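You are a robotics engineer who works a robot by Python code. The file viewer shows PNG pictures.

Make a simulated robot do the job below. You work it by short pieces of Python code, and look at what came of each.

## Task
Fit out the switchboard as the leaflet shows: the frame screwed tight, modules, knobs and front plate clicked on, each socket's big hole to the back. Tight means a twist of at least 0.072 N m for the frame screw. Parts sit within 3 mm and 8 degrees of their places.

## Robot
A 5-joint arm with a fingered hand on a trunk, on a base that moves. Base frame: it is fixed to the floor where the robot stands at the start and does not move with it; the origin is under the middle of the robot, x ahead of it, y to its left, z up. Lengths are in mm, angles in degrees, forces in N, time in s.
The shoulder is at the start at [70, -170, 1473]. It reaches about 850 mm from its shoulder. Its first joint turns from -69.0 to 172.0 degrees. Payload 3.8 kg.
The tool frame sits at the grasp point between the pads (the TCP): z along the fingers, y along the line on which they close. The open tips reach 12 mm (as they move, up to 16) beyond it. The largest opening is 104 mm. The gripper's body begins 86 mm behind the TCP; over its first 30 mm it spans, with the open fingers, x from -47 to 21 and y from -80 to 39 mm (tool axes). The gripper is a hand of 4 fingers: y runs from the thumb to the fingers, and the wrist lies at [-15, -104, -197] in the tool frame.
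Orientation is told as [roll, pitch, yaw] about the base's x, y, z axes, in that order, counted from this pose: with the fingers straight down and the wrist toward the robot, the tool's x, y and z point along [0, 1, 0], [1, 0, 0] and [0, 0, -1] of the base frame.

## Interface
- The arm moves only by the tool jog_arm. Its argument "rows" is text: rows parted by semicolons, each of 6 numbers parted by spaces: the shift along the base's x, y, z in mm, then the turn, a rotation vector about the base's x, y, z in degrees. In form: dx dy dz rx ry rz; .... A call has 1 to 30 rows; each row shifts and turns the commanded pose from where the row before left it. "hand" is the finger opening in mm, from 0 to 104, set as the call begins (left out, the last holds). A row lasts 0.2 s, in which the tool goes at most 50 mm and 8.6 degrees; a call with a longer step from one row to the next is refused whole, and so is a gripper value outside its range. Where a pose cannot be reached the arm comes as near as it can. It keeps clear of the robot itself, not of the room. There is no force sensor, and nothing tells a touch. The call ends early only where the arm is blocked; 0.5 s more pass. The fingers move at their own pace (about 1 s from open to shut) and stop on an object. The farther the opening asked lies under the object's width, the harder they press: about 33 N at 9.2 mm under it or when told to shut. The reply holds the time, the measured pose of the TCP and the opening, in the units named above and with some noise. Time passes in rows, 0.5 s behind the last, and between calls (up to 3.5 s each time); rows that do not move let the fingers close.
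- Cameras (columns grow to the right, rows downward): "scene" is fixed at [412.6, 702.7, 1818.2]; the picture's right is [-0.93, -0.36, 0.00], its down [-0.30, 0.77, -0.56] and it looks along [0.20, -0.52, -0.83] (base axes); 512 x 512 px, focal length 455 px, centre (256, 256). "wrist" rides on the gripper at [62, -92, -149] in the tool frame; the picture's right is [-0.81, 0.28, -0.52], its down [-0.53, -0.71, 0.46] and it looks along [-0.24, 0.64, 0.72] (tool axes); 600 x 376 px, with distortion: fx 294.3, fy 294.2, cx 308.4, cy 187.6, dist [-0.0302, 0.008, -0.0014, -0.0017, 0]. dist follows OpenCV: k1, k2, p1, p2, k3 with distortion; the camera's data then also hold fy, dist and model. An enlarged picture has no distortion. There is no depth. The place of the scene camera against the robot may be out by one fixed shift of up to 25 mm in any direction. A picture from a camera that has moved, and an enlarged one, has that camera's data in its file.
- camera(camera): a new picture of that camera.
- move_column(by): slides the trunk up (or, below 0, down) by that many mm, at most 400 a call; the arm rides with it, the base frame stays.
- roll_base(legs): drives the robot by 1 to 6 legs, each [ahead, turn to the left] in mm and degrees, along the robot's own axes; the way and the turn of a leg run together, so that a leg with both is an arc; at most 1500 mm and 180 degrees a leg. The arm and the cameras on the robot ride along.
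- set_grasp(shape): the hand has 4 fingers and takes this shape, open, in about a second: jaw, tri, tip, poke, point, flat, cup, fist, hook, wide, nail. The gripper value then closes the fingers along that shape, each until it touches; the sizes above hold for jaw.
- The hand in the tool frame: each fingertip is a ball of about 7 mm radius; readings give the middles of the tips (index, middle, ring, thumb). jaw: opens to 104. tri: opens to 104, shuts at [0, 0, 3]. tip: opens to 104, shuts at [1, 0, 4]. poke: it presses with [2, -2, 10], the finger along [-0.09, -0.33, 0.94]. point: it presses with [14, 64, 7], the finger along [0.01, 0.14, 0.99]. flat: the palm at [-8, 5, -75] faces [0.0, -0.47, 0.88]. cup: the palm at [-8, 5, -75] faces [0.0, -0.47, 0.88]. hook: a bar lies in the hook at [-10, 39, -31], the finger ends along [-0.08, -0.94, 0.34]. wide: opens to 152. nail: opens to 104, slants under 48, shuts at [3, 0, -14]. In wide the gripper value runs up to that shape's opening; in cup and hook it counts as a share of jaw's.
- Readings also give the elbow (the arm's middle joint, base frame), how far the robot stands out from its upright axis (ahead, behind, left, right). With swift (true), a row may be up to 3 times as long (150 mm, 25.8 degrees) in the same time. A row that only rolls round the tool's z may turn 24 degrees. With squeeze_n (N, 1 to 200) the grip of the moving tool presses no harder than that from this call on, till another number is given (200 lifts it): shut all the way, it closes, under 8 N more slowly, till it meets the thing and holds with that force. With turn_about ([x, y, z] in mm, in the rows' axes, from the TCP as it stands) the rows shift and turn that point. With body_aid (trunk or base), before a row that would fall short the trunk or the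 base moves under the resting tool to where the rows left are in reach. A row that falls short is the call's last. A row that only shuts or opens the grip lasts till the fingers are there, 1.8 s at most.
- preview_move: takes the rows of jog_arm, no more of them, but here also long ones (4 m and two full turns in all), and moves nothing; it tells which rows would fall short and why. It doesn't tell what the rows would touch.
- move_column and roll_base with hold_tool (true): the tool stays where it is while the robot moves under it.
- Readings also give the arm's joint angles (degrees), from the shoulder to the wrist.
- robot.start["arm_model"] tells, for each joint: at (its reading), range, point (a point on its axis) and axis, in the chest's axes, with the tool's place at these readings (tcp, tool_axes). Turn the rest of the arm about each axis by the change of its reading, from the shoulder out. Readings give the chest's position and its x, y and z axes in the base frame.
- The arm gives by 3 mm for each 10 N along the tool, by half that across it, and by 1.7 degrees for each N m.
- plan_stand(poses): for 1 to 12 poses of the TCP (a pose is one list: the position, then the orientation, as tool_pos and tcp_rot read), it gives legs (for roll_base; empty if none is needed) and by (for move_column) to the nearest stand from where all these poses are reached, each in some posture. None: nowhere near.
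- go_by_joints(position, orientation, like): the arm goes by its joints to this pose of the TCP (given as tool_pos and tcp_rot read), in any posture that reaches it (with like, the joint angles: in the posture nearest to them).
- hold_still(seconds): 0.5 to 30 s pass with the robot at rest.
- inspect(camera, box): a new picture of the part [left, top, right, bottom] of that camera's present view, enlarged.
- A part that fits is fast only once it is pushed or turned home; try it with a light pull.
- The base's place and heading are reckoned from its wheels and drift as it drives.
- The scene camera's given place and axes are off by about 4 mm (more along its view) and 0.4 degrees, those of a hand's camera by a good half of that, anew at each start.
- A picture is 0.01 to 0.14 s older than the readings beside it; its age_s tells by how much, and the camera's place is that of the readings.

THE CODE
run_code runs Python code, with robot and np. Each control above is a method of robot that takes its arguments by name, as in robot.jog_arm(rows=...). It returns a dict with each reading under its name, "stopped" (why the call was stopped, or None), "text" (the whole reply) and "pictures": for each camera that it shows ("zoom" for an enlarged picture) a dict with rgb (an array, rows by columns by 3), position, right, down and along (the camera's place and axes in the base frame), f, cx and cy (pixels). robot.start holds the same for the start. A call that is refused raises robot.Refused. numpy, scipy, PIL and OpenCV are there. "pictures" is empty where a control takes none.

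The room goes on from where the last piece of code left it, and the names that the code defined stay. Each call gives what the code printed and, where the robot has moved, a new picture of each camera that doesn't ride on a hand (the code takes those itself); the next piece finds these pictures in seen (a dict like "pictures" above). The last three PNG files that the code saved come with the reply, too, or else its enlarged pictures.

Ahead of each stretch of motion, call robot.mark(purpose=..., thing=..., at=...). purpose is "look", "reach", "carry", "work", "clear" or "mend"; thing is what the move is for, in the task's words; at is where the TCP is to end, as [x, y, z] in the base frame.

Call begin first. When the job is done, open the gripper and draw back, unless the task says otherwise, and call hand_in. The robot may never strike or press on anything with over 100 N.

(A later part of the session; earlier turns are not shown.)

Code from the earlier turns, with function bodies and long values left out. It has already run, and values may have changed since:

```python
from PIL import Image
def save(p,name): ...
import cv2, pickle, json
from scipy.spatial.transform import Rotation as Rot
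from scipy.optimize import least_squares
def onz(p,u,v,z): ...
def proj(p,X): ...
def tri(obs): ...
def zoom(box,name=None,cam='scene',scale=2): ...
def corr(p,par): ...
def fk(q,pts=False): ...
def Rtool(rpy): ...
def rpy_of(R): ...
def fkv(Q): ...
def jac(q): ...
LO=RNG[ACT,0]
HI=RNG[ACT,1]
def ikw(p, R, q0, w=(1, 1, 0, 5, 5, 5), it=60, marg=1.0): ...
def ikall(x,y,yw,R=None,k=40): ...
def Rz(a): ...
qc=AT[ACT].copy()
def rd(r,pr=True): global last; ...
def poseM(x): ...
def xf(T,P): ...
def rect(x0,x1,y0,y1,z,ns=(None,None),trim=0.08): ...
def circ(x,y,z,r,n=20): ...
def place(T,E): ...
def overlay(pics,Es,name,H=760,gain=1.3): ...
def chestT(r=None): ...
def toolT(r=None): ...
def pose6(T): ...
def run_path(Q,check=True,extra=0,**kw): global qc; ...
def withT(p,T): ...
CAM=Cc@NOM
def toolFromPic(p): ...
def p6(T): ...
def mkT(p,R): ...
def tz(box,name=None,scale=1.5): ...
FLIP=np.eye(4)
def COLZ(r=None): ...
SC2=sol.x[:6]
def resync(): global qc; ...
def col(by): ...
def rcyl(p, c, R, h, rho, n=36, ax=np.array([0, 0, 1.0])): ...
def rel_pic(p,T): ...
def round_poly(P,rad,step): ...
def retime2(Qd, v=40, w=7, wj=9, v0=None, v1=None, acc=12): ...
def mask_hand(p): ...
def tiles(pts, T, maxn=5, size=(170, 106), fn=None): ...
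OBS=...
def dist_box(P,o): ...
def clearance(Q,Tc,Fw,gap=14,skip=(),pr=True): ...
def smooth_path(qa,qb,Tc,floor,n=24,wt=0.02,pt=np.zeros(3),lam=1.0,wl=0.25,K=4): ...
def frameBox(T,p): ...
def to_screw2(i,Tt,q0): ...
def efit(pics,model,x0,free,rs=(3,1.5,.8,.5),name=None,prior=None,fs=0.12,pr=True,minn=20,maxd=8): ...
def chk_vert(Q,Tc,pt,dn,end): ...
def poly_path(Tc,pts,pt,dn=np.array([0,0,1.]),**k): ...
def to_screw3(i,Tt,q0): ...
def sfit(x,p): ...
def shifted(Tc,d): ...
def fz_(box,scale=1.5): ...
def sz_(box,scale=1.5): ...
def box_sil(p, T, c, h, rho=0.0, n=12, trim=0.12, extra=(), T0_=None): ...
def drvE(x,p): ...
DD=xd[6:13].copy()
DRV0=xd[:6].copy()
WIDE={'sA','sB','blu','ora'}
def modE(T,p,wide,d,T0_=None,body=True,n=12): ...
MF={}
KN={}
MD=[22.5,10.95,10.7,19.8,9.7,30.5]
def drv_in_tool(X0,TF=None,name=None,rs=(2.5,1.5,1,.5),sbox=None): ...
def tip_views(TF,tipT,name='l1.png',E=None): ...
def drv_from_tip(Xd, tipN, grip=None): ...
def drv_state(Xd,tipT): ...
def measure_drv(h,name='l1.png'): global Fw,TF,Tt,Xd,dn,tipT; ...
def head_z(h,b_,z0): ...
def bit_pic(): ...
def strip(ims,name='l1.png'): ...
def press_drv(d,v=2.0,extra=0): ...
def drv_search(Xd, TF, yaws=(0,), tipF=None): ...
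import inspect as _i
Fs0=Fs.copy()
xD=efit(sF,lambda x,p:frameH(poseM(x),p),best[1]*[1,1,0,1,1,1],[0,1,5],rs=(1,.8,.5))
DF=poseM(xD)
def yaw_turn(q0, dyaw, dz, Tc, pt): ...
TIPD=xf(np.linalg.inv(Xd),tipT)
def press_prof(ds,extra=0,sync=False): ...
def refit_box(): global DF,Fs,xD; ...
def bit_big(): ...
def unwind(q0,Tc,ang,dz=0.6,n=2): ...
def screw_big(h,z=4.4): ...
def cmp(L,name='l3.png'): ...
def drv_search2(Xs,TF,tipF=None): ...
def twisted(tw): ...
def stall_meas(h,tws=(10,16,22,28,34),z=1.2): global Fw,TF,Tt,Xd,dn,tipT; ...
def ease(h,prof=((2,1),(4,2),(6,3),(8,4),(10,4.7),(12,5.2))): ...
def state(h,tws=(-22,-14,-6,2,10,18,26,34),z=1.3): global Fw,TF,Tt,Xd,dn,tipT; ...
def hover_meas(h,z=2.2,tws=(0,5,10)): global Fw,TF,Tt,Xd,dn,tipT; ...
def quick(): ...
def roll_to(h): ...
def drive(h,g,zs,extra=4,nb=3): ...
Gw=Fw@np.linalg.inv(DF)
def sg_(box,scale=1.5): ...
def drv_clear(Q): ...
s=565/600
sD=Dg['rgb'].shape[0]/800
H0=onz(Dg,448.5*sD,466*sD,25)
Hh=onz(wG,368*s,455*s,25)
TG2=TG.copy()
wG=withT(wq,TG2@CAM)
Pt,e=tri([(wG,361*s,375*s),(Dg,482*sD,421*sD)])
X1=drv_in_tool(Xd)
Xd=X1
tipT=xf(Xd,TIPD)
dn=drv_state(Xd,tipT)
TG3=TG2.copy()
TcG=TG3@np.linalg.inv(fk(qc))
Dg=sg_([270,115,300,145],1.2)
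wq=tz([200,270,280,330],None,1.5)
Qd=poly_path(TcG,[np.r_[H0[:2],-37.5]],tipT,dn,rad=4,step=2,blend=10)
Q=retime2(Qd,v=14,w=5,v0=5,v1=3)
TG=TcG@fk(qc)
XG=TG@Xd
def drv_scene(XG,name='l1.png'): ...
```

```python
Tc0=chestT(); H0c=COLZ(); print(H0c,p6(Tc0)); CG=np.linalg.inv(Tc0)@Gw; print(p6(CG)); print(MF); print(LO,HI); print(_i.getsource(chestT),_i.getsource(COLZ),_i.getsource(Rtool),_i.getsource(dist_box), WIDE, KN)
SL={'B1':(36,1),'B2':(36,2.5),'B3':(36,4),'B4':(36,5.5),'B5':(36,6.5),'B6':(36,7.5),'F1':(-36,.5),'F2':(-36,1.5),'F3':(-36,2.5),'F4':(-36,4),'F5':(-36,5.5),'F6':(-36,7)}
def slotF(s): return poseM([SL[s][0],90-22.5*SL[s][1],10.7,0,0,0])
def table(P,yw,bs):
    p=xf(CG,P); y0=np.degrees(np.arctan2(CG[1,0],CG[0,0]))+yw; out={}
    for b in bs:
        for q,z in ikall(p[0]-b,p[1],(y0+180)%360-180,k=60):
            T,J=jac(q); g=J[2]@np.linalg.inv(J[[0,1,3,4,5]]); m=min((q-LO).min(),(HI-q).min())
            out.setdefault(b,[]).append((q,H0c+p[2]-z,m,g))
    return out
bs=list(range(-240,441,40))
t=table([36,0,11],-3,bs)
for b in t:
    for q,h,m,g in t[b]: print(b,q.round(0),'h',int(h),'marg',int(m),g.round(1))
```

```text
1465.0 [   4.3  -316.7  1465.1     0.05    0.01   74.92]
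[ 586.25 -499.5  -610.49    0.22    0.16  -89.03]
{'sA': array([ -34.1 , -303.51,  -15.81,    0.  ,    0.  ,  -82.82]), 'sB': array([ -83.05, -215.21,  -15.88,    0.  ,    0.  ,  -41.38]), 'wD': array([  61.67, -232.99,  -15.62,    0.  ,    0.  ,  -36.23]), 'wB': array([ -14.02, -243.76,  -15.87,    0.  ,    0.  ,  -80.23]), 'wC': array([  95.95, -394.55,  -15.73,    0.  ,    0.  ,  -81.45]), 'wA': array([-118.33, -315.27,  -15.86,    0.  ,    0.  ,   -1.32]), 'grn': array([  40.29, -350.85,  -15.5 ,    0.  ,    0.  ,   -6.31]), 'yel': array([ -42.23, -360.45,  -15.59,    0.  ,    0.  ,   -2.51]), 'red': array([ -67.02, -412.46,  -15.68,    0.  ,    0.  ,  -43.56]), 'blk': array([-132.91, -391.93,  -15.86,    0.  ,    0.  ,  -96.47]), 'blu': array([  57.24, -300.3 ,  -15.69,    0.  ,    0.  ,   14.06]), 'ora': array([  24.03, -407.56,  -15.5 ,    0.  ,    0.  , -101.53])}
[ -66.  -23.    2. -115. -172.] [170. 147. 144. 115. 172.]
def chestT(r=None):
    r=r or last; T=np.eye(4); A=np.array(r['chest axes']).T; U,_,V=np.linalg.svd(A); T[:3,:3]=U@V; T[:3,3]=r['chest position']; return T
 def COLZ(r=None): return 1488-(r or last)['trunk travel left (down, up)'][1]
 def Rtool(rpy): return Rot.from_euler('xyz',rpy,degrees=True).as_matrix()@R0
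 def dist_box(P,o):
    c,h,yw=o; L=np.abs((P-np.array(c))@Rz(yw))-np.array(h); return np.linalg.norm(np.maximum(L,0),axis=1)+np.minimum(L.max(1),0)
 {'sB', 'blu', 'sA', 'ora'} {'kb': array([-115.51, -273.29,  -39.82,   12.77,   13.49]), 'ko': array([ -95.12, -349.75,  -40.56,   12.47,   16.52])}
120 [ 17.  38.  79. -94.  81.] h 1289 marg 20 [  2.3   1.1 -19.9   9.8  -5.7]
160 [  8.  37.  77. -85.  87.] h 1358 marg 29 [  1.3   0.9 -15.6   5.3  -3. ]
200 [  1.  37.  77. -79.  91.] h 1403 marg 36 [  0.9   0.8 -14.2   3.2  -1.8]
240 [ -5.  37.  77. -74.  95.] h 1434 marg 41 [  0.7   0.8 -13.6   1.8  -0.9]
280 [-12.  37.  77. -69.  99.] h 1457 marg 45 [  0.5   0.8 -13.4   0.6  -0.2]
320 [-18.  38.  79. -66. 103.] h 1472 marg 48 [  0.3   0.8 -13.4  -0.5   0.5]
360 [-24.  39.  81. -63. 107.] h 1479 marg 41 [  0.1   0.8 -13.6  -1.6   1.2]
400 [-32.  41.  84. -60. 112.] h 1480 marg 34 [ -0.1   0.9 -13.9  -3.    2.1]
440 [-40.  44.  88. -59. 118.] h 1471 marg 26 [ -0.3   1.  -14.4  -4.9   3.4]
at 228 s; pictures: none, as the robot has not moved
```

```python
bs=list(range(-120,441,40)); TAB={}
for k,m in MF.items():
    for fl in ((0,90,180,270) if k in('sA','sB') else (0,180)):
        t=table([m[0],m[1],m[2]+.8],m[5]+fl,bs); TAB[k,fl]=t
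        s=' '.join('%d:%d(%d%s)'%(b,h,mg,'' if np.abs(g[:2]).max()<3 else '!') for b in t for q,h,mg,g in t[b] if mg>6 and h<1486 and h>1100)
        if s: print(k,fl,'ryaw',int((m[5]+fl-89+180)%360-180),s)
for yw in(90,180,270):
    t=table([36,67.5,11],-3+yw,list(range(-40,601,40))); print('place B1',yw,' '.join('%d:%d(%d%s)'%(b,h,mg,'' if np.abs(g[:2]).max()<3 else '!') for b in t for q,h,mg,g in t[b] if mg>6 and h<1486 and h>1100))
for s_ in SL:
    P=DF@slotF(s_); t=table(P[:3,3]+[0,0,.8],-3,list(range(40,521,40))); print(s_,' '.join('%d:%d'%(b,h) for b in t for q,h,mg,g in t[b] if mg>6 and h<1486))
```

```text
sA 0 ryaw -171 -120:1395(12)
sA 90 ryaw -81 -120:1315(24) -80:1346(29) -40:1366(33) 0:1377(36) 40:1379(32) 80:1372(22) 120:1352(10)
sA 180 ryaw 8 -120:1254(13) -80:1285(12) -40:1314(12) 0:1342(11) 40:1368(10) 80:1392(10) 120:1412(9) 160:1429(8) 200:1441(8) 240:1450(7) 280:1455(7) 320:1456(6) 360:1451(6)
sB 0 ryaw -130 120:1405(8) 160:1432(14) 200:1451(20) 240:1463(25) 280:1470(29) 320:1470(24) 360:1464(18) 400:1450(11)
sB 90 ryaw -40 -120:1423(47) -80:1435(49) -40:1437(51) 0:1429(49) 40:1406(40) 80:1279(8) 80:1354(27)
sB 180 ryaw 49 -120:1112(20) -80:1171(16) -40:1216(12) 0:1252(9) 40:1281(6)
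wD 0 ryaw -125 -40:1340(19) 0:1404(29) 40:1450(37) 80:1485(43)
wD 180 ryaw 54 -40:1154(10) 0:1199(7)
wB 0 ryaw -169 -80:1347(11) -40:1409(11)
wB 180 ryaw 10 -120:1201(14) -80:1236(13) -40:1268(13) 0:1298(12) 40:1326(11) 80:1352(10) 120:1375(9) 160:1395(9) 200:1412(8) 240:1425(7) 280:1434(7) 320:1440(6)
wC 180 ryaw 9 -120:1283(12) -80:1308(11) -40:1330(11) 0:1348(10) 40:1362(10) 80:1372(9) 120:1379(9) 160:1380(8) 200:1377(8) 240:1368(8) 280:1353(7) 320:1326(7)
wA 0 ryaw -90 40:1282(8) 80:1285(8)
grn 0 ryaw -95 -120:1405(40) -80:1432(45) -40:1451(49) 0:1463(46) 40:1468(39) 80:1466(32) 120:1455(24) 160:1430(13)
yel 0 ryaw -91 -120:1336(20) -80:1361(25) -40:1376(29) 0:1383(32) 40:1381(24) 80:1370(15)
red 0 ryaw -132 -120:1401(8) -80:1437(15) -40:1464(21) 0:1485(27) 240:1485(13)
blk 180 ryaw -5 -120:1290(13) -80:1336(14) -40:1388(15) 0:1436(16) 40:1475(17)
blu 0 ryaw -74 -120:1422(58) -80:1445(59) -40:1460(58) 0:1467(51) 40:1465(43) 80:1451(33) 120:1416(20)
ora 180 ryaw -10 -120:1336(14) -80:1367(15) -40:1398(16) 0:1426(17) 40:1449(17) 80:1467(18) 120:1480(19) 240:1479(21) 280:1465(19) 320:1440(9)
place B1 90 80:1118(12) 120:1166(12) 160:1205(12) 200:1240(12) 240:1272(12) 280:1303(12) 320:1333(13) 360:1362(13) 400:1389(13) 440:1415(13) 480:1437(13) 520:1455(13) 560:1470(13) 600:1479(14)
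place B1 180 
place B1 270 240:1316(8)
B1 160:1221 200:1323 240:1378 280:1416 320:1443 360:1462 400:1473 440:1477 480:1473 520:1459
B2 120:1179 160:1311 200:1370 240:1410 280:1439 320:1458 360:1471 400:1476 440:1473 480:1461 520:1433
B3 120:1297 160:1361 200:1403 240:1434 280:1455 320:1468 360:1474 400:1473 440:1462 480:1438
B4 80:1281 120:1351 160:1397 200:1428 240:1451 280:1465 320:1473 360:1472 400:1463 440:1442
B5 40:1227 80:1324 120:1378 160:1415 200:1441 240:1459 280:1469 320:1473 360:1468 400:1452
B6 40:1290 80:1356 120:1400 160:1430 200:1451 240:1465 280:1471 320:1470 360:1460 400:1436
F1 280:1325 320:1361 360:1386 400:1400 440:1407 480:1405 520:1394
F2 240:1301 280:1346 320:1375 360:1394 400:1404 440:1406 480:1399 520:1380
F3 240:1327 280:1363 320:1386 360:1400 400:1405 440:1403 480:1390
F4 200:1319 240:1356 280:1381 320:1397 360:1404 400:1402 440:1391
F5 160:1309 200:1350 240:1376 280:1393 320:1402 360:1402 400:1392
F6 120:1299 160:1342 200:1371 240:1390 280:1399 320:1401 360:1393
at 228 s; pictures: none, as the robot has not moved
```

```python
def table(P,yw,bs,k=200):
    p=xf(CG,P); y0=np.degrees(np.arctan2(CG[1,0],CG[0,0]))+yw; out={}
    for b in bs:
        for q,z in ikall(p[0]-b,p[1],(y0+180)%360-180,k=k):
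            T,J=jac(q); g=J[2]@np.linalg.inv(J[[0,1,3,4,5]]); m=min((q-LO).min(),(HI-q).min())
            out.setdefault(b,[]).append((q,H0c+p[2]-z,m,g))
    return out
def ptab(P,yw,bs,tag=''):
    t=table(P,yw,bs)
    for b in t:
        for q,h,m,g in t[b]:
            if h<1520: print(tag,b,q.round(0),'h',int(h),'marg',int(m),g.round(1))
for k,fl,bs in (('sA',0,range(-180,-59,20)),('sA',90,(0,40,80)),('wA',0,range(-40,161,40)),('wB',180,(120,200,280)),('wC',180,(120,200,280)),('red',0,(-40,0,40,200,240,280)),('blk',180,(-40,0,40,80)),('wD',0,(0,40,80,240,280,320,360))):
    m=MF[k]; ptab([m[0],m[1],m[2]+.8],m[5]+fl,bs,k+str(fl))
ptab((DF@slotF('B3'))[:3,3],87,(80,160,240,320,400),'B3x')
s=robot.camera(camera='scene')['pictures']['scene']; zoom([300,60,512,400],'l1.png',scale=1.6)
```

```text
sA0 -160 [  44.   27.   30. -109.  147.] h 1324 marg 6 [ 2.6 -1.1 -4.9 15.5  2.3]
sA0 -140 [  43.   26.   21. -100.  148.] h 1365 marg 15 [ 1.7 -0.8 -0.9  9.6 -0.1]
sA0 -120 [ 43.  26.  14. -93. 148.] h 1395 marg 12 [ 1.3 -0.8  1.2  6.7 -1.4]
sA0 -100 [ 43.  26.   8. -87. 148.] h 1418 marg 6 [ 1.  -0.7  2.6  4.9 -2.3]
sA90 0 [-26.  41. 103. -78. 100.] h 1377 marg 36 [  0.2   1.1 -13.   -2.1  -0. ]
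sA90 40 [-34.  44. 106. -75. 106.] h 1379 marg 32 [ -0.1   1.  -12.5  -3.5   0.9]
sA90 80 [-43.  49. 111. -73. 114.] h 1372 marg 22 [ -0.3   1.  -12.   -5.3   2. ]
wA0 0 [ -24.   39.  131. -112.  105.] h 1268 marg 3 [  0.5   1.8 -13.8   0.2  -0.4]
wA0 40 [ -34.   42.  133. -107.  112.] h 1282 marg 8 [  0.2   1.6 -12.5  -1.1   0.5]
wA0 80 [ -44.   46.  136. -103.  120.] h 1285 marg 8 [ -0.    1.5 -11.4  -2.5   1.3]
wA0 120 [-55.  52. 140. -99. 131.] h 1278 marg 4 [ -0.3   1.4 -10.5  -4.    2.3]
wB180 120 [-56.  68.  87.  10.  59.] h 1375 marg 9 [ 0.5 -0.1  1.7  2.4  1.4]
wB180 200 [-58.  58.  80.  18.  49.] h 1412 marg 8 [ 0.4 -0.2  2.7  2.5  2. ]
wB180 280 [-59.  50.  70.  28.  41.] h 1434 marg 7 [ 0.2 -0.3  3.6  2.1  2.6]
wC180 120 [-57.  60.  52.  45.  52.] h 1379 marg 9 [ 0.1 -0.7  4.   0.9  2.3]
wC180 200 [-58.  54.  41.  56.  47.] h 1377 marg 8 [-0.1 -0.9  4.7 -0.   2.6]
wC180 280 [-58.  50.  28.  70.  42.] h 1353 marg 7 [-0.5 -1.1  5.4 -1.8  2.6]
red0 -40 [-15.  27.  82. -93. 134.] h 1464 marg 21 [  0.6   1.2 -14.8   3.9   4.6]
red0 0 [-20.  26.  82. -88. 136.] h 1485 marg 27 [  0.4   1.2 -14.7   3.    4.9]
red0 40 [-25.  26.  81. -83. 138.] h 1499 marg 31 [  0.3   1.2 -14.8   2.2   5.4]
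red0 200 [-46.  28.  85. -68. 148.] h 1501 marg 19 [ -0.3   1.5 -17.5  -1.7   8.4]
red0 240 [-53.  29.  88. -65. 151.] h 1485 marg 13 [ -0.5   1.7 -19.2  -3.4  10.1]
red0 280 [-61.  31.  93. -62. 156.] h 1458 marg 4 [ -0.9   2.1 -22.4  -6.5  13. ]
blk180 -40 [-50.  49. 109. -23.  53.] h 1388 marg 15 [1.3 0.2 4.5 9.4 3.1]
blk180 0 [-49.  40.  99. -14.  44.] h 1436 marg 16 [ 1.1 -0.1  7.7  9.3  5.2]
blk180 40 [-48.  34.  89.  -5.  38.] h 1475 marg 17 [ 0.9 -0.3  9.6  8.2  6.5]
blk180 80 [-47.  30.  79.   4.  34.] h 1505 marg 18 [ 0.6 -0.4 10.6  6.8  7.2]
wD0 0 [ 13.  35.  55. -86. 112.] h 1404 marg 29 [  1.3   0.2 -10.8   8.1   0. ]
wD0 40 [  9.  34.  50. -77. 114.] h 1450 marg 37 [ 1.   0.1 -9.7  6.3  0.5]
wD0 80 [  5.  33.  46. -70. 117.] h 1485 marg 43 [ 0.8  0.1 -9.1  5.2  0.8]
B3x 80 [-54. 116.  81.   7. 117.] h 1202 marg 12 [ 0.9 -0.3  2.6 -2.1  1.8]
B3x 160 [-53. 101.  88.   0. 103.] h 1268 marg 12 [ 0.8 -0.2  1.  -0.6  0.7]
B3x 240 [-53.  85.  90.  -1.  87.] h 1329 marg 13 [ 0.7 -0.1  0.7  1.3  0.4]
B3x 320 [-53.  71.  85.   3.  72.] h 1387 marg 13 [ 0.7 -0.2  1.6  2.9  1. ]
B3x 400 [-52.  59.  77.  12.  60.] h 1436 marg 13 [ 0.5 -0.3  3.1  3.4  1.9]
at 228 s; pictures: l1.png
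```

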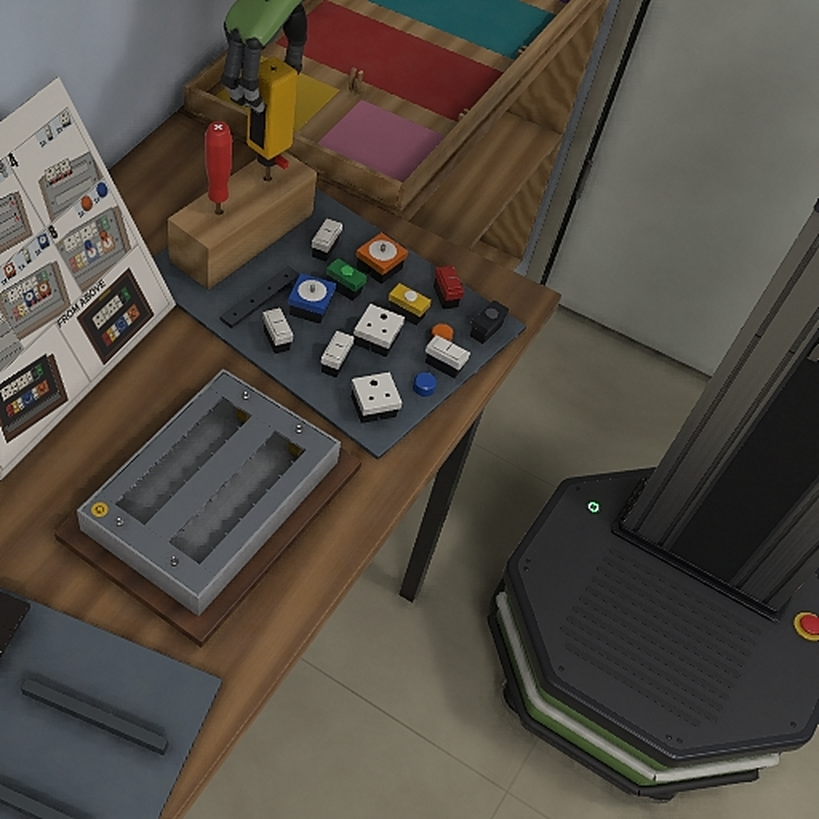

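```python
GAP=60; YC=-0.7; ZT=0.8
def toolOn(M,fl=0,zt=ZT):   # tool pose for a module pose M (cap top centre), tool y along the module's axis turned by fl
    return M@mkT(np.zeros(3),Rz(fl))@mkT(np.array([-YC,0,zt]),Rtool([0,0,0]))
def at_stand(db=0,h=None):
    T=shifted(chestT(),db); 
    if h is not None: T[2,3]+=h-COLZ()
    return T
def solveG(TgG,TcG,q0,w=(1,1,0,5,5,5)):
    Ti=np.linalg.inv(TcG); X=Ti@TgG; q,T,e=ikw(X[:3,3],X[:3,:3],q0,w,it=100); return q,e
def lineG(TcG,way,q0,w=(1,1,1,1.5,1.5,1.5),step=3,rad=8):
    # positions exact along a rounded polyline, orientation as near as possible to the last pose's
    A=TcG@fk(q0); D=round_poly([A[:3,3]]+[W[:3,3] for W in way],rad,step); s=np.r_[0,np.cumsum(np.linalg.norm(np.diff(D,axis=0),axis=1))]; Ti=np.linalg.inv(TcG); Q=[q0.copy()]
    rv=Rot.from_matrix(way[-1][:3,:3]@A[:3,:3].T).as_rotvec()
    for X,si in zip(D[1:],s[1:]):
        q,T,e=ikw(xf(Ti,X),Ti[:3,:3]@Rot.from_rotvec(rv*si/s[-1]).as_matrix()@A[:3,:3],Q[-1],w); Q.append(q)
    return np.array(Q)
def up(T,dz): T=T.copy(); T[2,3]+=dz; return T
def repG(Q,TcG,ev=1):
    for q in list(Q[::ev])+[Q[-1]]: T=TcG@fk(q); print(q.round(0),T[:3,3].round(0),rpy_of(T[:3,:3]).round(1))
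OBS['yellow']=([188,-392,128],[21,21,53],-13)
resync(); TcG=TG@np.linalg.inv(fk(qc)); TcG2=np.linalg.inv(Gw)@chestT(); print(p6(TcG),p6(TcG2)); TcG=TcG2
Tg=toolOn(poseM(MF['sA']),90); qp,e=solveG(Tg,TcG,np.array([-26,41,103,-78,100.])); print(qp,e); hp=COLZ()+e[2]; print(hp)
Qa=poly_path(TcG,[(TcG@fk(qc))[:3,3]+[0,0,62]],np.zeros(3),fk(qc)[:3,:3].T@np.linalg.inv(TcG)[:3,:3]@[0,0,-1.],rad=4,step=4)
Qb=smooth_path(Qa[-1],qp,TcG,lambda t:205*(1-t)**0.6+60*t if t<1 else 60,wt=0.015)
repG(Qb,TcG,8); clearance(np.vstack([Qa,Qb]),TcG,np.eye(4),75); clearance(Qb,TcG,np.eye(4),75)
```

```text
[-509.79 -579.7   608.13   -0.13    0.     89.23] [-511.01 -575.43  611.25   -0.16    0.21   89.03]
[-25.6   40.96 102.55 -77.38 100.13] [  0.    -0.   -85.12   0.     0.     0.  ]
1379.8832020751208
[-55.  81.  39.  60.  77.] [ 190. -389.  214.] [ 4.5  0.2 96.8]
[-57.  82.  40.  58.  78.] [ 190. -392.  212.] [ 4.4  2.7 97. ]
[-58.  83.  44.  55.  80.] [ 177. -383.  200.] [ 5.4  4.  96.6]
[-59.  83.  49.  50.  83.] [ 157. -372.  185.] [ 7.2  4.4 94.5]
[-59.  83.  51.  46.  87.] [ 153. -374.  175.] [ 8.1  5.8 89.8]
[-61.  83.  52.  39.  92.] [ 175. -385.  169.] [ 4.8  8.8 82.3]
[-64.  85.  56.  24.  97.] [ 203. -385.  158.] [-4.5 10.2 72.7]
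[-63.  85.  68.  -4. 100.] [ 207. -371.  140.] [-15.8   5.5  61.7]
[-57.  79.  84. -35. 102.] [ 172. -362.  130.] [-21.   -4.1  47.8]
[-44.  64.  97. -61. 101.] [  99. -358.  111.] [-14.   -9.5  27.4]
[-26.  41. 103. -77. 100.] [ -34. -303.   70.] [ 0.  -0.   7.2]
[-26.  41. 103. -77. 100.] [ -34. -303.   70.] [ 0.  -0.   7.2]
{'block': 83, 'yellow': -16, 'chuck': 37, 'red': -15, 'box': 173, 'leaf': 97, 'leaf2': 86, 'table': 104}
{'block': 83, 'yellow': -16, 'chuck': 37, 'red': -15, 'box': 173, 'leaf': 97, 'leaf2': 86, 'table': 104}
at 228 s; pictures: none, as the robot has not moved
```

```python
def hand_spheres(gap,held=None):
    g=gap/2+7; S=[]
    def cap(a,b,r,n=4):
        for t in np.linspace(0,1,n): S.append(np.r_[np.array(a)*(1-t)+np.array(b)*t,r])
    for x in(9,-9): cap([x,g,3.4],[x,g*.6+28,-35],8); cap([x,g*.6+28,-55],[x,25,-75],10,2)
    cap([-26,0,-66],[-32,30,-60],11,2)
    cap([0,-g,3.4],[0,-g*.8-18,-45],9); cap([0,-g*.8-18,-60],[0,-45,-95],17,3)
    for x in(0,-26): cap([x,18,-90],[x,-55,-140],22,3)
    cap([-15,-70,-155],[-15,-104,-197],45,2); cap([62,-92,-149],[60,-100,-165],25,2)
    if held is not None: S+=list(held)
    return np.array(S)
def mod_obs(skip=()):
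    O={}
    for k,m in MF.items():
        if k in skip or k in PLACED: continue
        O[k]=([m[0],m[1],-30],[22.5,22.2 if k in WIDE else 11,18],m[5])
    return O
PLACED={}
def all_obs(skip=()):
    O=dict(OBS); O['box']=([DF[0,3],DF[1,3],-20],[80,120,25 if not PLACED else 35],xD[5]); O.update(mod_obs(skip)); return {k:v for k,v in O.items() if k not in skip}
def dists(Q,TcG,S,O):
    R,P,_=fkv(np.array(Q)); W=xf(TcG,(np.einsum('nij,kj->nki',R,S[:,:3])+P[:,None]).reshape(-1,3)); r=np.tile(S[:,3],len(Q))
    return {k:(dist_box(W,o)-r).reshape(len(Q),-1).min(1) for k,o in O.items()}
def plan(qa,qb,TcG,S,O,marg=25,n=28,K=4,floor=None,wt=0.02,wl=0.12,x0=None):
    ts=np.linspace(0,1,n+1); ks=np.arange(1,K+1); Bm=np.sin(np.pi*np.outer(ts,ks)); L=qa+np.outer(ts,qb-qa)
    d0=dists([qa,qb],TcG,S,O); need={k:np.minimum(marg,np.minimum(v[0]+ts*150,v[1]+(1-ts)*150)) for k,v in d0.items()}
    A=(TcG@fk(qa))[:3,3]; B_=(TcG@fk(qb))[:3,3]; d=(B_-A)/np.linalg.norm(B_-A)
    def f(x):
        Q=L+Bm@x.reshape(K,5); R,P,_=fkv(Q); P=xf(TcG,P); tl=np.degrees((TcG[:3,:3]@R)[:,:2,2]); D=dists(Q,TcG,S,O); off=(P-A)-np.outer((P-A)@d,d)
        fl=np.zeros(0) if floor is None else 2*np.maximum(np.array([floor(t) for t in ts])-P[:,2],0)
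        return np.r_[(x.reshape(K,5)*ks[:,None]).ravel()*.3,fl,wt*10*tl.ravel(),5*np.maximum(LO+2-Q,0).ravel(),5*np.maximum(Q-HI+2,0).ravel(),0.4*np.diff(P,2,axis=0).ravel(),wl*off.ravel(),np.concatenate([2*np.maximum(need[k]-D[k],0) for k in O])]
    x=least_squares(f,np.zeros(5*K) if x0 is None else x0,max_nfev=60).x; ts=np.linspace(0,1,81); return qa+np.outer(ts,qb-qa)+np.sin(np.pi*np.outer(ts,ks))@x.reshape(K,5)
def clr(Q,TcG,S,O,lim=60): print({k:int(v.min()) for k,v in dists(Q,TcG,S,O).items() if v.min()<lim})
S=hand_spheres(75); O=all_obs()
Ql=Qa[-1]+np.outer(np.linspace(0,1,81),qp-Qa[-1]); repG(Ql,TcG,10); clr(Ql,TcG,S,O)
import time; t0=time.time(); Qb=plan(Qa[-1],qp,TcG,S,O); print(time.time()-t0); repG(Qb,TcG,8); clr(Qb,TcG,S,O); clr(Qa,TcG,S,O)
```

```text
[-55.  81.  39.  60.  77.] [ 190. -389.  214.] [ 4.5  0.2 96.8]
[-51.  76.  47.  43.  80.] [ 187. -378.  166.] [ 2.  -1.4 85.2]
[-48.  71.  55.  25.  83.] [ 175. -366.  125.] [ 0.5 -3.  73.5]
[-44.  66.  63.   8.  86.] [ 156. -353.   92.] [ 0.  -4.2 61.9]
[-40.  61.  71.  -9.  89.] [ 130. -339.   68.] [ 0.1 -4.8 50.4]
[-37.  56.  79. -26.  92.] [  96. -326.   54.] [ 0.6 -4.7 39. ]
[-33.  51.  87. -43.  94.] [  57. -315.   49.] [ 0.9 -3.8 27.9]
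[-29.  46.  95. -60.  97.] [  13. -307.   55.] [ 0.8 -2.1 17.3]
[-26.  41. 103. -77. 100.] [ -34. -303.   70.] [ 0.  -0.   7.2]
[-26.  41. 103. -77. 100.] [ -34. -303.   70.] [ 0.  -0.   7.2]
{'block': 28, 'yellow': -13, 'chuck': 9, 'sA': 48, 'wC': 54, 'grn': 45, 'yel': 54, 'blu': 48}
6.8552258014678955
[-55.  81.  39.  60.  77.] [ 190. -389.  214.] [ 4.5  0.2 96.8]
[-59.  81.  47.  57.  82.] [ 140. -389.  189.] [12.2  2.7 97.1]
[-58.  80.  56.  47.  84.] [ 107. -373.  158.] [13.3  2.5 93.6]
[-53.  75.  66.  29.  84.] [  92. -339.  126.] [ 9.  -0.7 84.7]
[-47.  68.  74.  10.  85.] [  76. -310.   99.] [ 6.5 -3.9 72.3]
[-43.  61.  81.  -6.  88.] [  48. -301.   76.] [ 7.9 -4.1 59.5]
[-40.  56.  87. -19.  91.] [  20. -302.   58.] [ 9.4 -2.5 48.1]
[-37.  51.  92. -34.  94.] [   3. -300.   52.] [ 7.9 -1.3 37.7]
[-33.  48.  97. -50.  95.] [  -5. -297.   57.] [ 4.5 -1.2 27.6]
[-29.  44. 100. -65.  97.] [ -16. -297.   65.] [ 1.6 -0.9 17.3]
[-26.  41. 103. -77. 100.] [ -34. -303.   70.] [ 0.  -0.   7.2]
[-26.  41. 103. -77. 100.] [ -34. -303.   70.] [ 0.  -0.   7.2]
{'yellow': 19, 'sA': 51, 'yel': 54, 'blu': 52}
{'yellow': 10}
at 228 s; pictures: none, as the robot has not moved
```

```python
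Q=np.vstack([[qc]*3,retime2(np.vstack([Qa,Qb[1:]]),v=36,w=8,v0=8,v1=8)]); print(len(Q))
robot.mark(purpose='clear',thing='power driver, left standing in its block',at=xf(Gw,(TcG@fk(Qa[-1]))[:3,3]).round(0).tolist())
run_path(Q[:8],hand=72,squeeze_n=200) if False else None
Q1=np.vstack([[qc]*3,retime2(Qa,v=24,w=8,v0=8,v1=12)]); run_path(Q1,hand=72)
robot.mark(purpose='reach',thing='first socket',at=xf(Gw,Tg[:3,3]).round(0).tolist())
run_path(retime2(Qb,v=40,w=8,v0=14,v1=8),hand=GAP)
TG=np.linalg.inv(Gw)@toolT(); XG=drv_scene(poseM(DRV0)@poseM([0,0,0,0,0,-3])); print(p6(XG))
w=tz([0,0,600,376],'l2.png',2)
```

```text
27
t 230.7 tcp [729.1, -306.6, 1067.2] [4.5, 0.0, 83.0] gap 71.7 q [-54.9  81.   38.7  59.8  77.2] base [2.7, -316.3, 75.1] chest [4.0, -317.0, 1466.2]  
   cmd [ 728.27 -304.89 1067.57    4.63   -0.08   82.66] dq [-0.06  0.16 -0.03  0.08 -0.11]
t 234.9 tcp [530.2, -168.3, 924.4] [0.2, 0.1, -6.9] gap 59.4 q [-25.8  41.1 102.7 -77.3 100.3] base [2.7, -316.3, 75.1] chest [3.7, -316.8, 1466.4]  
   cmd [ 532.05 -166.77  924.91    0.23    0.14   -6.93] dq [-0.2   0.14  0.15  0.08  0.17]
fit [-0.04 -2.44 -4.31 -0.3  -1.1  -0.6 ] n 105 inl 104 rms 0.088 sd [0.35 0.36 0.39 0.05 0.07 0.1 ]
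[ 187.72 -393.69  175.55   -0.85   -0.83  -12.98]
at 235 s; pictures: scene, l1.png, l2.png
```

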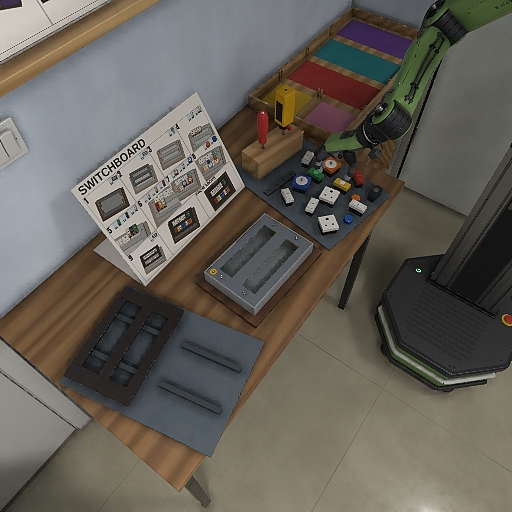

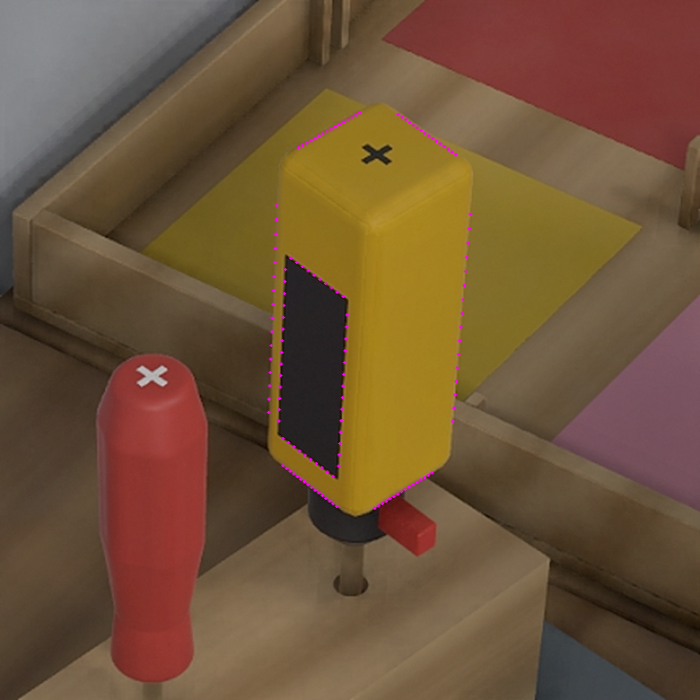

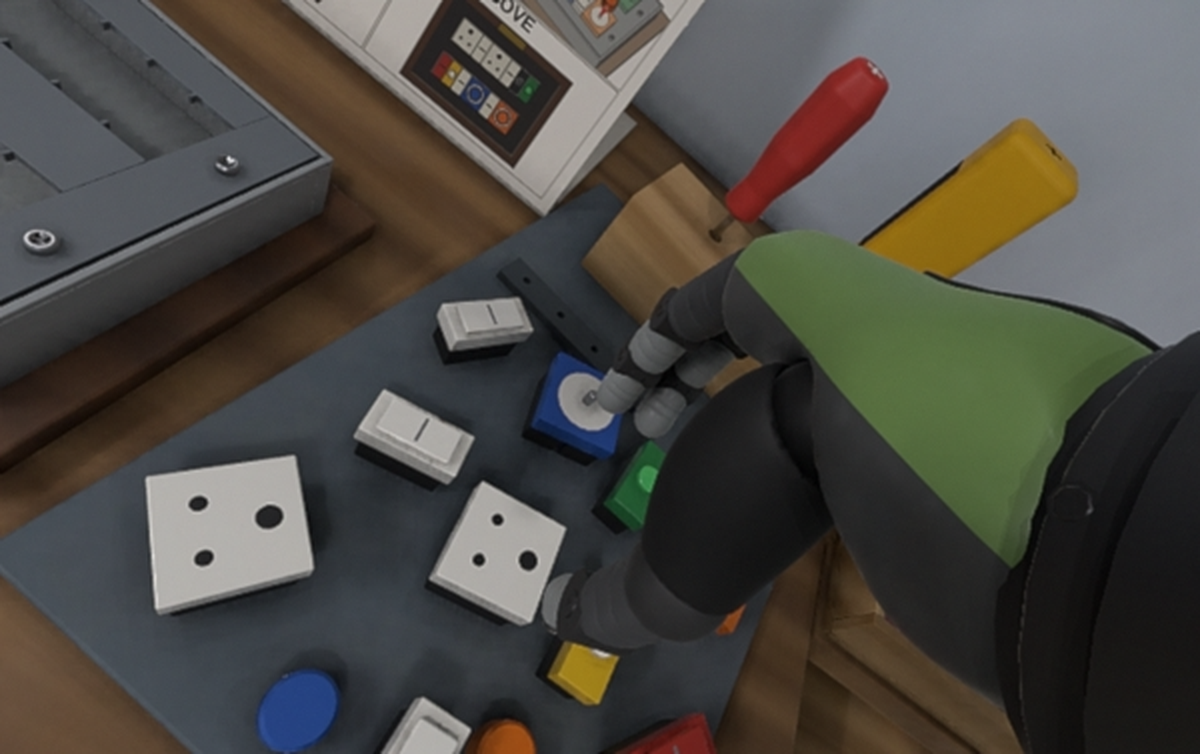

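```python
def mods_now(skip=()):
    M={k:poseM(m) for k,m in MF.items() if k not in skip and k not in PLACED}
    M.update({k:DF@T for k,T in PLACED.items() if k not in skip}); return M
def see_G(TG,keys,frame=False,free=(0,1,2,5),rs=(4,3,2,1,.5),name=None,maxn=4,mask=None):
    X=np.linalg.inv(TG); M=mods_now()
    def model(T,p): return np.vstack([modE(T@M[k],p,k in WIDE,MD,T0_=X@M[k],body=False) for k in keys]+([frameBox(T@DF,p)] if frame else []))
    E=model(X,{'position':CAM[:3,3],'along':CAM[:3,2]}); ps=tiles(E[:,:3],np.eye(4),maxn)
    C=mkT(TG[:3,3]*[1,1,0],np.eye(3)); Ci=np.linalg.inv(C)
    x=efit(ps,lambda x,p:model(X@C@poseM(x)@Ci,p),np.zeros(6),free,rs=rs); X2=X@C@poseM(x)@Ci
    if name: overlay(ps[:2],[model(X2,p) for p in ps[:2]],name,H=450)
    return np.linalg.inv(X2)
def toolG(): 
    return np.linalg.inv(Gw)@toolFromPic(robot.camera(camera='wrist')['pictures']['wrist'])
TG0=toolG(); TG=see_G(TG0,['sA','sB','wB','wD','blu'],frame=True,name='l1.png'); print(pose6(TG0),pose6(TG))
TG6=see_G(TG,['sA','sB','wB','wD','blu'],frame=True,free=range(6),rs=(1,.5)); print(pose6(TG6))
TGa=see_G(TG,['sA'],free=(0,1,5),rs=(2,1,.5),name='l2.png'); print(pose6(TGa),pose6(Tg))
```

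```text
fit [-0.33  0.21  0.72  0.    0.   -0.06] n 429 inl 424 rms 0.106 sd [0.02 0.01 0.05 0.01]
[ -33.84 -304.62   70.34    0.08   -0.04    7.19] [ -33.5  -304.83   69.62    0.08   -0.04    7.24]
fit [-0.03  0.08  0.03 -0.13 -0.17 -0.02] n 402 inl 399 rms 0.090 sd [0.02 0.02 0.08 0.02 0.04 0.01]
[ -33.27 -305.08   69.59    0.23    0.11    7.27]
fit [ 0.1  -0.08  0.    0.    0.   -0.09] n 67 inl 67 rms 0.068 sd [0.03 0.02 0.09]
[ -33.6  -304.76   69.62    0.08   -0.04    7.34] [ -33.41 -303.42  -15.01    0.      0.      7.18]
at 235 s; pictures: l1.png, l2.png
```

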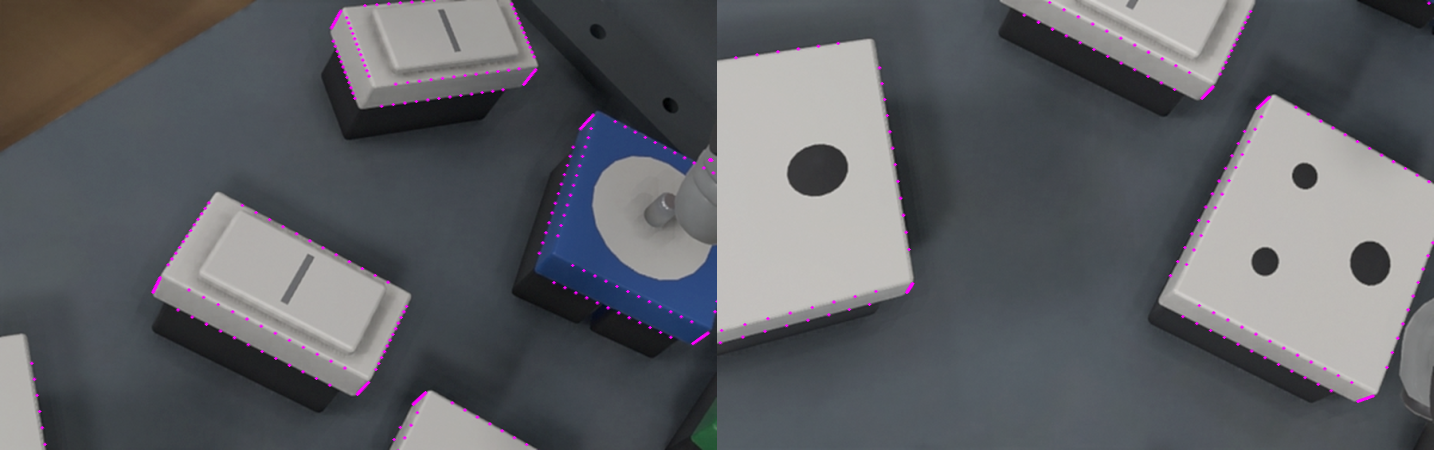

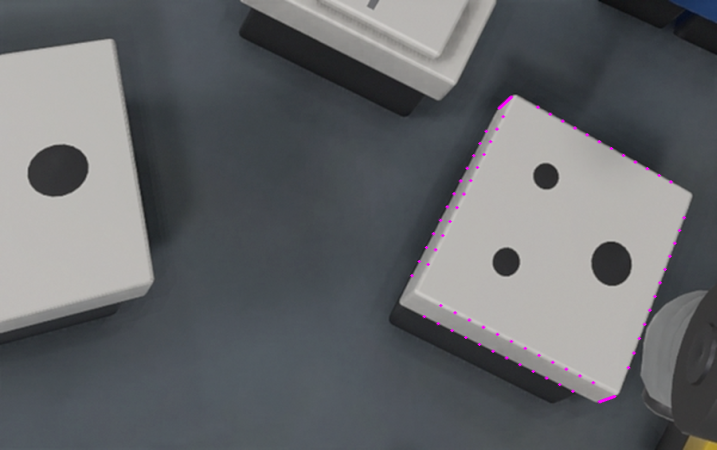

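```python
col(Tg[2,3]-TGa[2,3])
TG0=toolG(); TG=see_G(TG0,['sA','sB','wB','wD'],frame=False); print(pose6(TG0),pose6(TG),pose6(Tg)); print(last['fingertips'])
tz([200,130,440,330],'l1.png',1.8)
def sview(P,half=22,name='l2.png',scale=1.5):
    u=proj(corr(robot.start['pictures']['scene'],SC2),xf(Fs0,P)); p=sg_([u[0]-half,u[1]-half,u[0]+half,u[1]+half],scale)
    if name: save(p,name)
    return p
sview(TG[:3,3])
```

```text
t 236.5 tcp [531.3, -166.9, 838.5] [0.4, 0.2, -6.9] gap 59.4 q [-25.7  41.  102.6 -77.3 100.2] base [2.7, -316.3, 75.1] chest [4.3, -317.1, 1381.9]  
fit [-1.46 -0.75  2.22  0.    0.   -0.12] n 404 inl 379 rms 0.115 sd [0.03 0.02 0.04 0.02]
[ -35.1  -305.25  -13.29    0.05   -0.06    7.23] [ -33.64 -304.5   -15.51    0.05   -0.06    7.36] [ -33.41 -303.42  -15.01    0.      0.      7.18]
[[7.3, 36.7, 3.2], [-9.1, 37.5, 4.3], [-24.6, -6.8, -55.1], [0.3, -37.6, 2.9]]
at 236 s; pictures: scene, l1.png, l2.png
```

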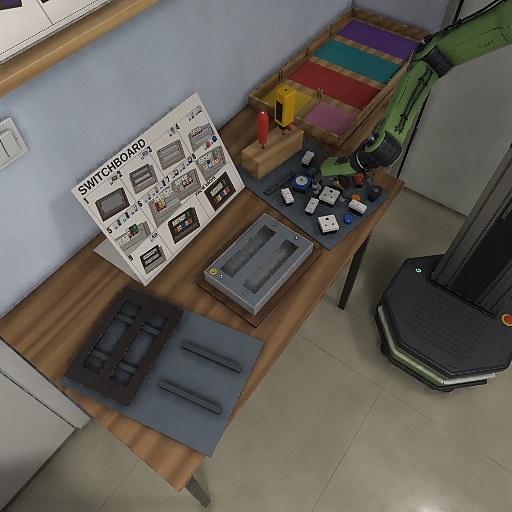

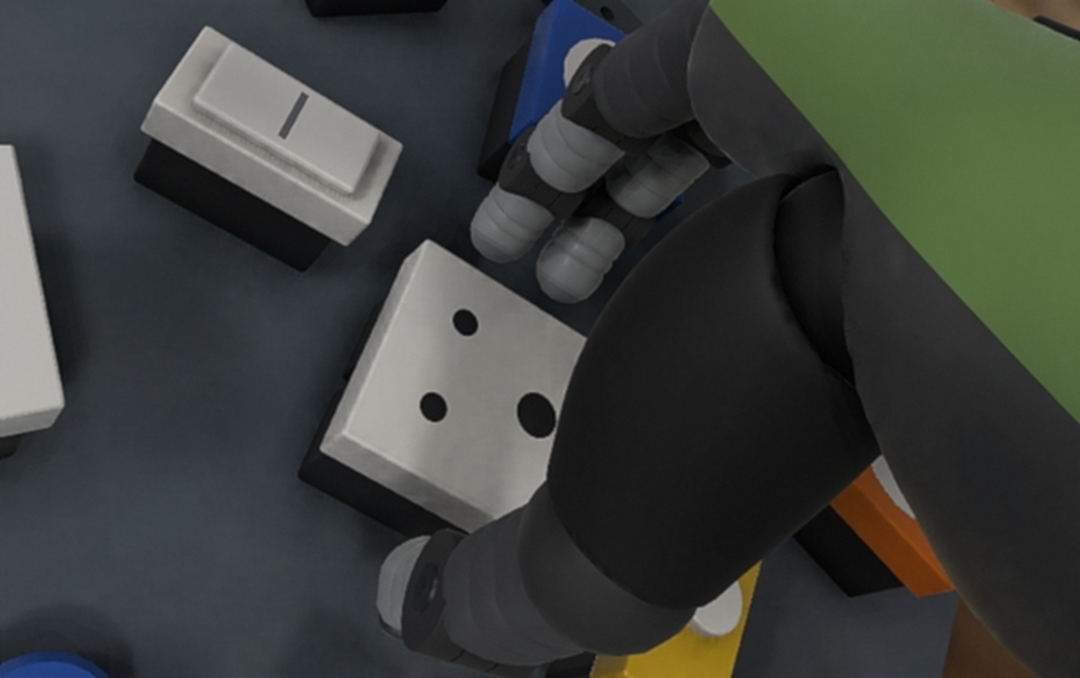

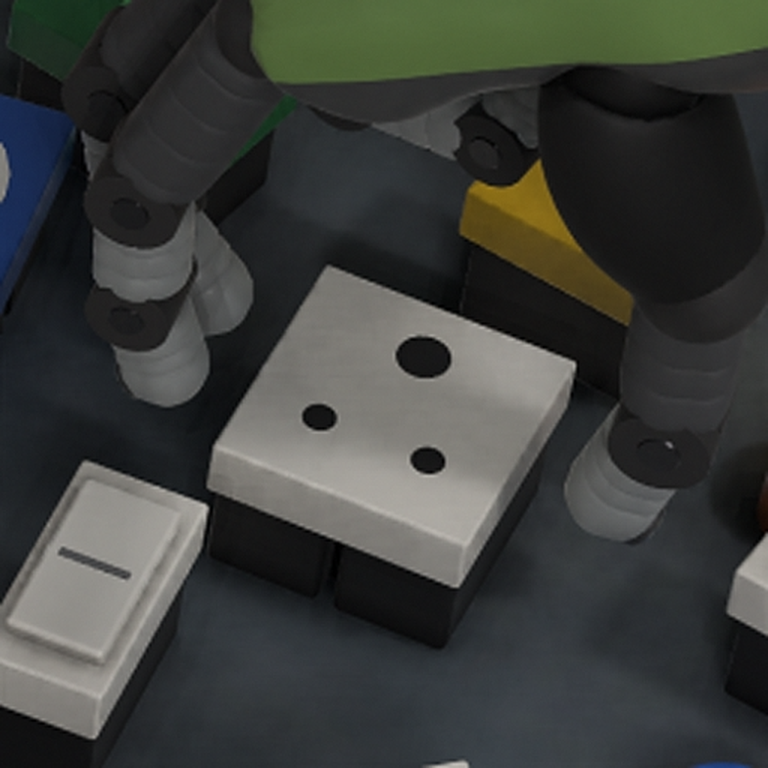

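```python
def held_fit(k,X0,TG=None,name='l1.png',free=range(6),rs=(2,1.2,.8,.5),scene=True,body=True,prior=(.05,.05,.05,.05,.05,.05)):
    ps=[mask_hand(tz([235,195,365,277],None,1.5)),mask_hand(tz([225,225,355,307],None,1.5))]
    if scene: ps=[ps[0],rel_pic(sview(xf(TG@X0,[0,0,-12]),half=17,name=None,scale=1.2),TG),ps[1]]
    mdl=lambda x,p:modE(X0@poseM(x),p,k in WIDE,MD,T0_=X0,body=body,n=16)
    x=efit(ps,mdl,np.zeros(6),free,rs=rs,prior=lambda y:y*np.array(prior))
    if name: overlay(ps[:2],[mdl(x,p) for p in ps[:2]],name,H=560)
    return X0@poseM(x)
def inh(X,fl=0):  # module in hand, relative to the nominal grip
    return p6(toolOn(np.eye(4),fl)@X)
Xm=np.linalg.inv(TG)@poseM(MF['sA']); print(inh(Xm,90))
r=rd(robot.jog_arm(rows='0 0 0 0 0 0',hand=30,squeeze_n=12)); print(r['fingertips'])
Xm=held_fit('sA',Xm,TG); print(inh(Xm,90))
```

```text
[-1.04  0.36  0.51 -0.06 -0.05 -0.17]
t 237.8 tcp [531.7, -167.0, 838.2] [0.3, 0.2, -6.9] gap 40.5 q [-25.7  41.  102.6 -77.2 100.2] base [2.7, -316.3, 75.1] chest [4.7, -317.2, 1381.8]  
[[8.7, 27.0, 3.9], [-7.2, 26.3, 3.4], [-24.7, -6.9, -60.5], [0.1, -26.7, 2.1]]
fit [-0.62  0.37  0.85  1.8  -5.38 -0.57] n 349 inl 149 rms 0.109 sd [0.05 0.04 0.11 0.18 0.1  0.08]
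[-1.66  0.74  1.35  1.74 -5.43 -0.74]
at 238 s; pictures: scene, l1.png
```

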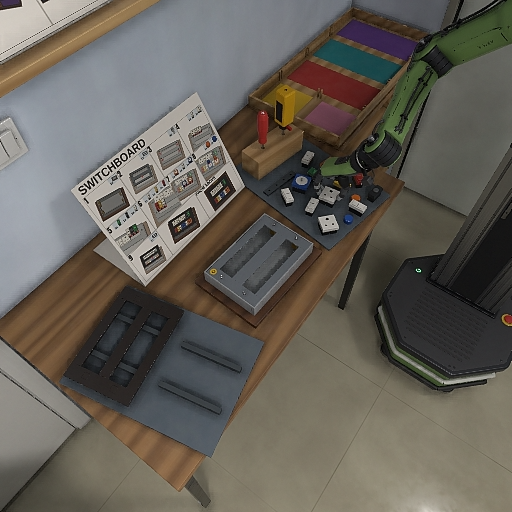

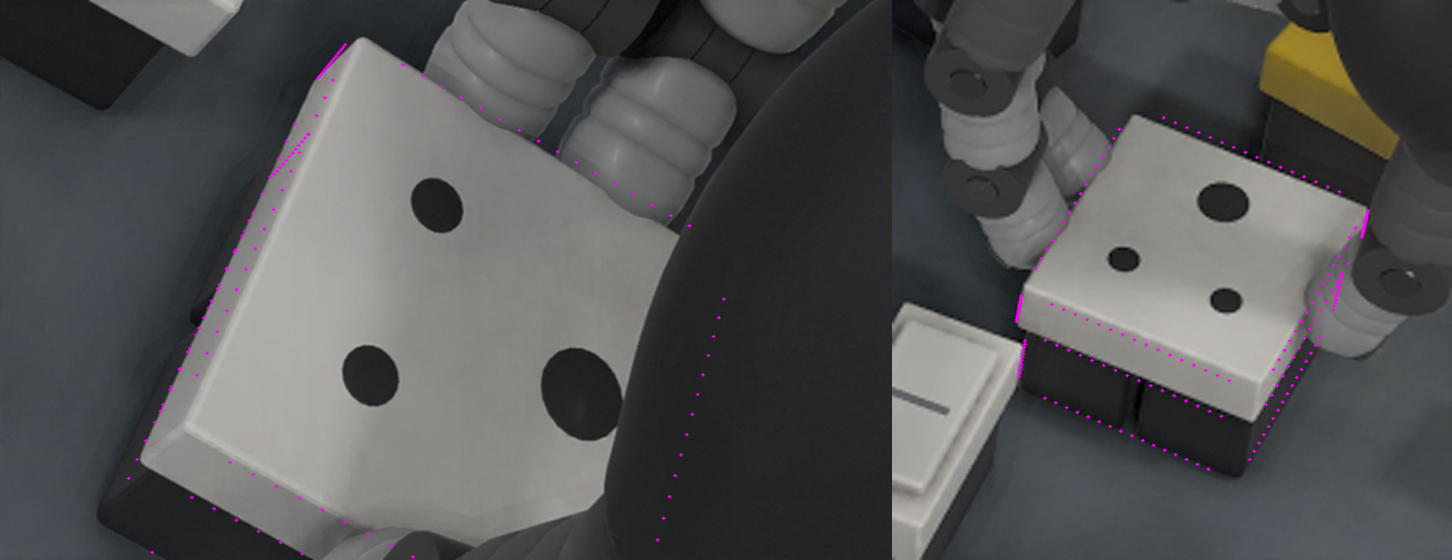

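```python
pB=sview(MF['sB'][:3],half=14,name=None,scale=1.5); MB=poseM(MF['sB'])
def ortho_top(p,M,z=0,half=26,n=520):
    g=np.linspace(-half,half,n); X,Y=np.meshgrid(g,g); P=xf(M,np.c_[-Y.ravel(),-X.ravel(),np.full(X.size,z)]); uv=proj(p,P).astype(np.float32).reshape(n,n,2)
    return cv2.remap(np.asarray(p['rgb']),uv[...,0],uv[...,1],cv2.INTER_CUBIC)
im=ortho_top(pB,MB); g=cv2.cvtColor(im,cv2.COLOR_RGB2GRAY); n,lab,st,cen=cv2.connectedComponentsWithStats((g<100).astype(np.uint8))
HOLES=[]
for i in range(1,n):
    if 500<st[i,4]<8000 and np.abs(cen[i]-260).max()<180: HOLES.append((-(cen[i][1]-259.5)/10,-(cen[i][0]-259.5)/10,np.sqrt(st[i,4]/np.pi)/10))
print(HOLES); Image.fromarray(im).save('l2.png')
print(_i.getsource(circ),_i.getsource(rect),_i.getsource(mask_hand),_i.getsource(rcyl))
```

```text
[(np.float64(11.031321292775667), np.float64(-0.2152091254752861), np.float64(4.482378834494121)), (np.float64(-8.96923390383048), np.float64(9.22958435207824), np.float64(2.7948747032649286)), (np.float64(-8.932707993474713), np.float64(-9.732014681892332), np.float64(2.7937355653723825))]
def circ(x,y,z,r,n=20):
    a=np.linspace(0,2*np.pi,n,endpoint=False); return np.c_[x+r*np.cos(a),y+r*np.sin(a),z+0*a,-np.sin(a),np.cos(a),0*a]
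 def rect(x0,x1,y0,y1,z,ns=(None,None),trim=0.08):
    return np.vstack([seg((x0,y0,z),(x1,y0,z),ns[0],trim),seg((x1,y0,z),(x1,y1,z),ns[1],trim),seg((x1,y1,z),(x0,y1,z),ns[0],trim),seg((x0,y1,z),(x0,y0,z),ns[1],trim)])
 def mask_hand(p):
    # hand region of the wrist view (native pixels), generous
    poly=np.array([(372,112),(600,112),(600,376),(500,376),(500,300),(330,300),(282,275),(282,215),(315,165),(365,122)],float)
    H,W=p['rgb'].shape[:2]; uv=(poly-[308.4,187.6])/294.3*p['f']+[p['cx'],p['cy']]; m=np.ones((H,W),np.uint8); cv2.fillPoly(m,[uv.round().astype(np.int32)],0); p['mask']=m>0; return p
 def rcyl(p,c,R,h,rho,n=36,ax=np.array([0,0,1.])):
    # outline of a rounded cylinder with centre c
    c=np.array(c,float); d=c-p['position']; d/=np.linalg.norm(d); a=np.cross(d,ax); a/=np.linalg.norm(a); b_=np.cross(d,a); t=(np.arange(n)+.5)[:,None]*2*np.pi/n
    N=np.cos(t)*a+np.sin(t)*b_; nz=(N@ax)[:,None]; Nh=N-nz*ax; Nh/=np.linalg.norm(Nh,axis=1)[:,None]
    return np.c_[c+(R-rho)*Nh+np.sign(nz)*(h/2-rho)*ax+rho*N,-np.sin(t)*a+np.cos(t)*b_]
at 238 s; pictures: l2.png
```

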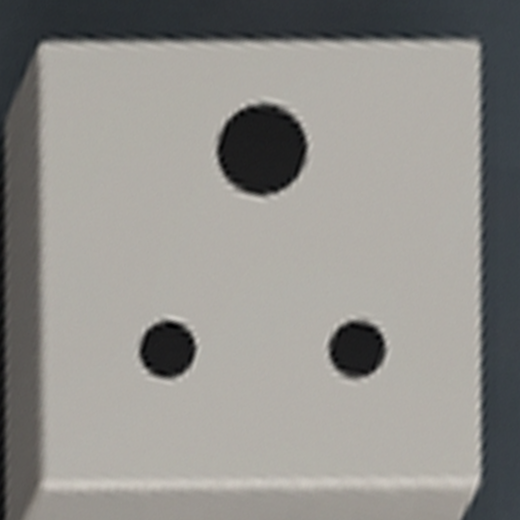

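```python
def mask_poly(p,poly):
    H,W=p['rgb'].shape[:2]; uv=(np.array(poly,float)-[308.4,187.6])/294.3*p['f']+[p['cx'],p['cy']]; m=np.ones((H,W),np.uint8); cv2.fillPoly(m,[uv.round().astype(np.int32)],0); p['mask']=m>0; return p
HP=[(294,208),(296,190),(315,165),(365,122),(600,112),(600,376),(500,376),(500,305),(279,305),(280,270),(321,268),(323,245),(332,229),(314,220)]
TOPF={'s':np.vstack([circ(11,0,0.1,4.5,20),circ(-9,9.5,0.1,2.8,16),circ(-9,-9.5,0.1,2.8,16)])}
def topE(k,T):
    f=TOPF.get('s' if k in('sA','sB') else 'd' if k in('blu','ora') else 'w' if k[0]=='w' else k); return [] if f is None else [place(T,f)]
def held_fit(k,X0,TG=None,name='l1.png',starts=((0,0,0),),scene=True,body=True,prior=(.05,.05,.05,.05,.05,.05),rs=(2,1.2,.8,.5)):
    ps=[mask_poly(tz([235,195,365,277],None,1.5),HP),mask_poly(tz([225,225,355,307],None,1.5),HP)]
    if scene: ps=[ps[0],rel_pic(sview(xf(TG@X0,[0,0,-12]),half=17,name=None,scale=1.2),TG),ps[1]]
    best=None
    for d in starts:
        X=mkT(np.array(d,float),np.eye(3))@X0; mdl=lambda x,p:np.vstack([modE(X@poseM(x),p,k in WIDE,MD,T0_=X,body=body,n=14)]+topE(k,X@poseM(x)))
        try:
            x=efit(ps,mdl,np.zeros(6),(0,1,5),rs=rs[:2],pr=False); x=efit(ps,mdl,x,range(6),rs=rs[1:],prior=lambda y:y*np.array(prior),pr=False)
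        except Exception as e: continue
        if best is None or efit.n>best[0]: best=(efit.n,X@poseM(x),[mdl(x,p) for p in ps[:2]],efit.sd)
    if name: overlay(ps[:2],best[2],name,H=560)
    print('n',best[0],'sd',best[3]); return best[1]
Xm0=np.linalg.inv(TG)@poseM(MF['sA']); Xm=held_fit('sA',Xm0,TG,starts=[(0,0,0),(0,-1.5,0),(0,-3,0),(0,1.5,0)]); print(inh(Xm,90))
```

```text
n 284 sd [0.03 0.03 0.05 0.1  0.09 0.07]
[-1.12  0.82  1.11  0.35 -0.93 -0.83]
at 238 s; pictures: l1.png
```

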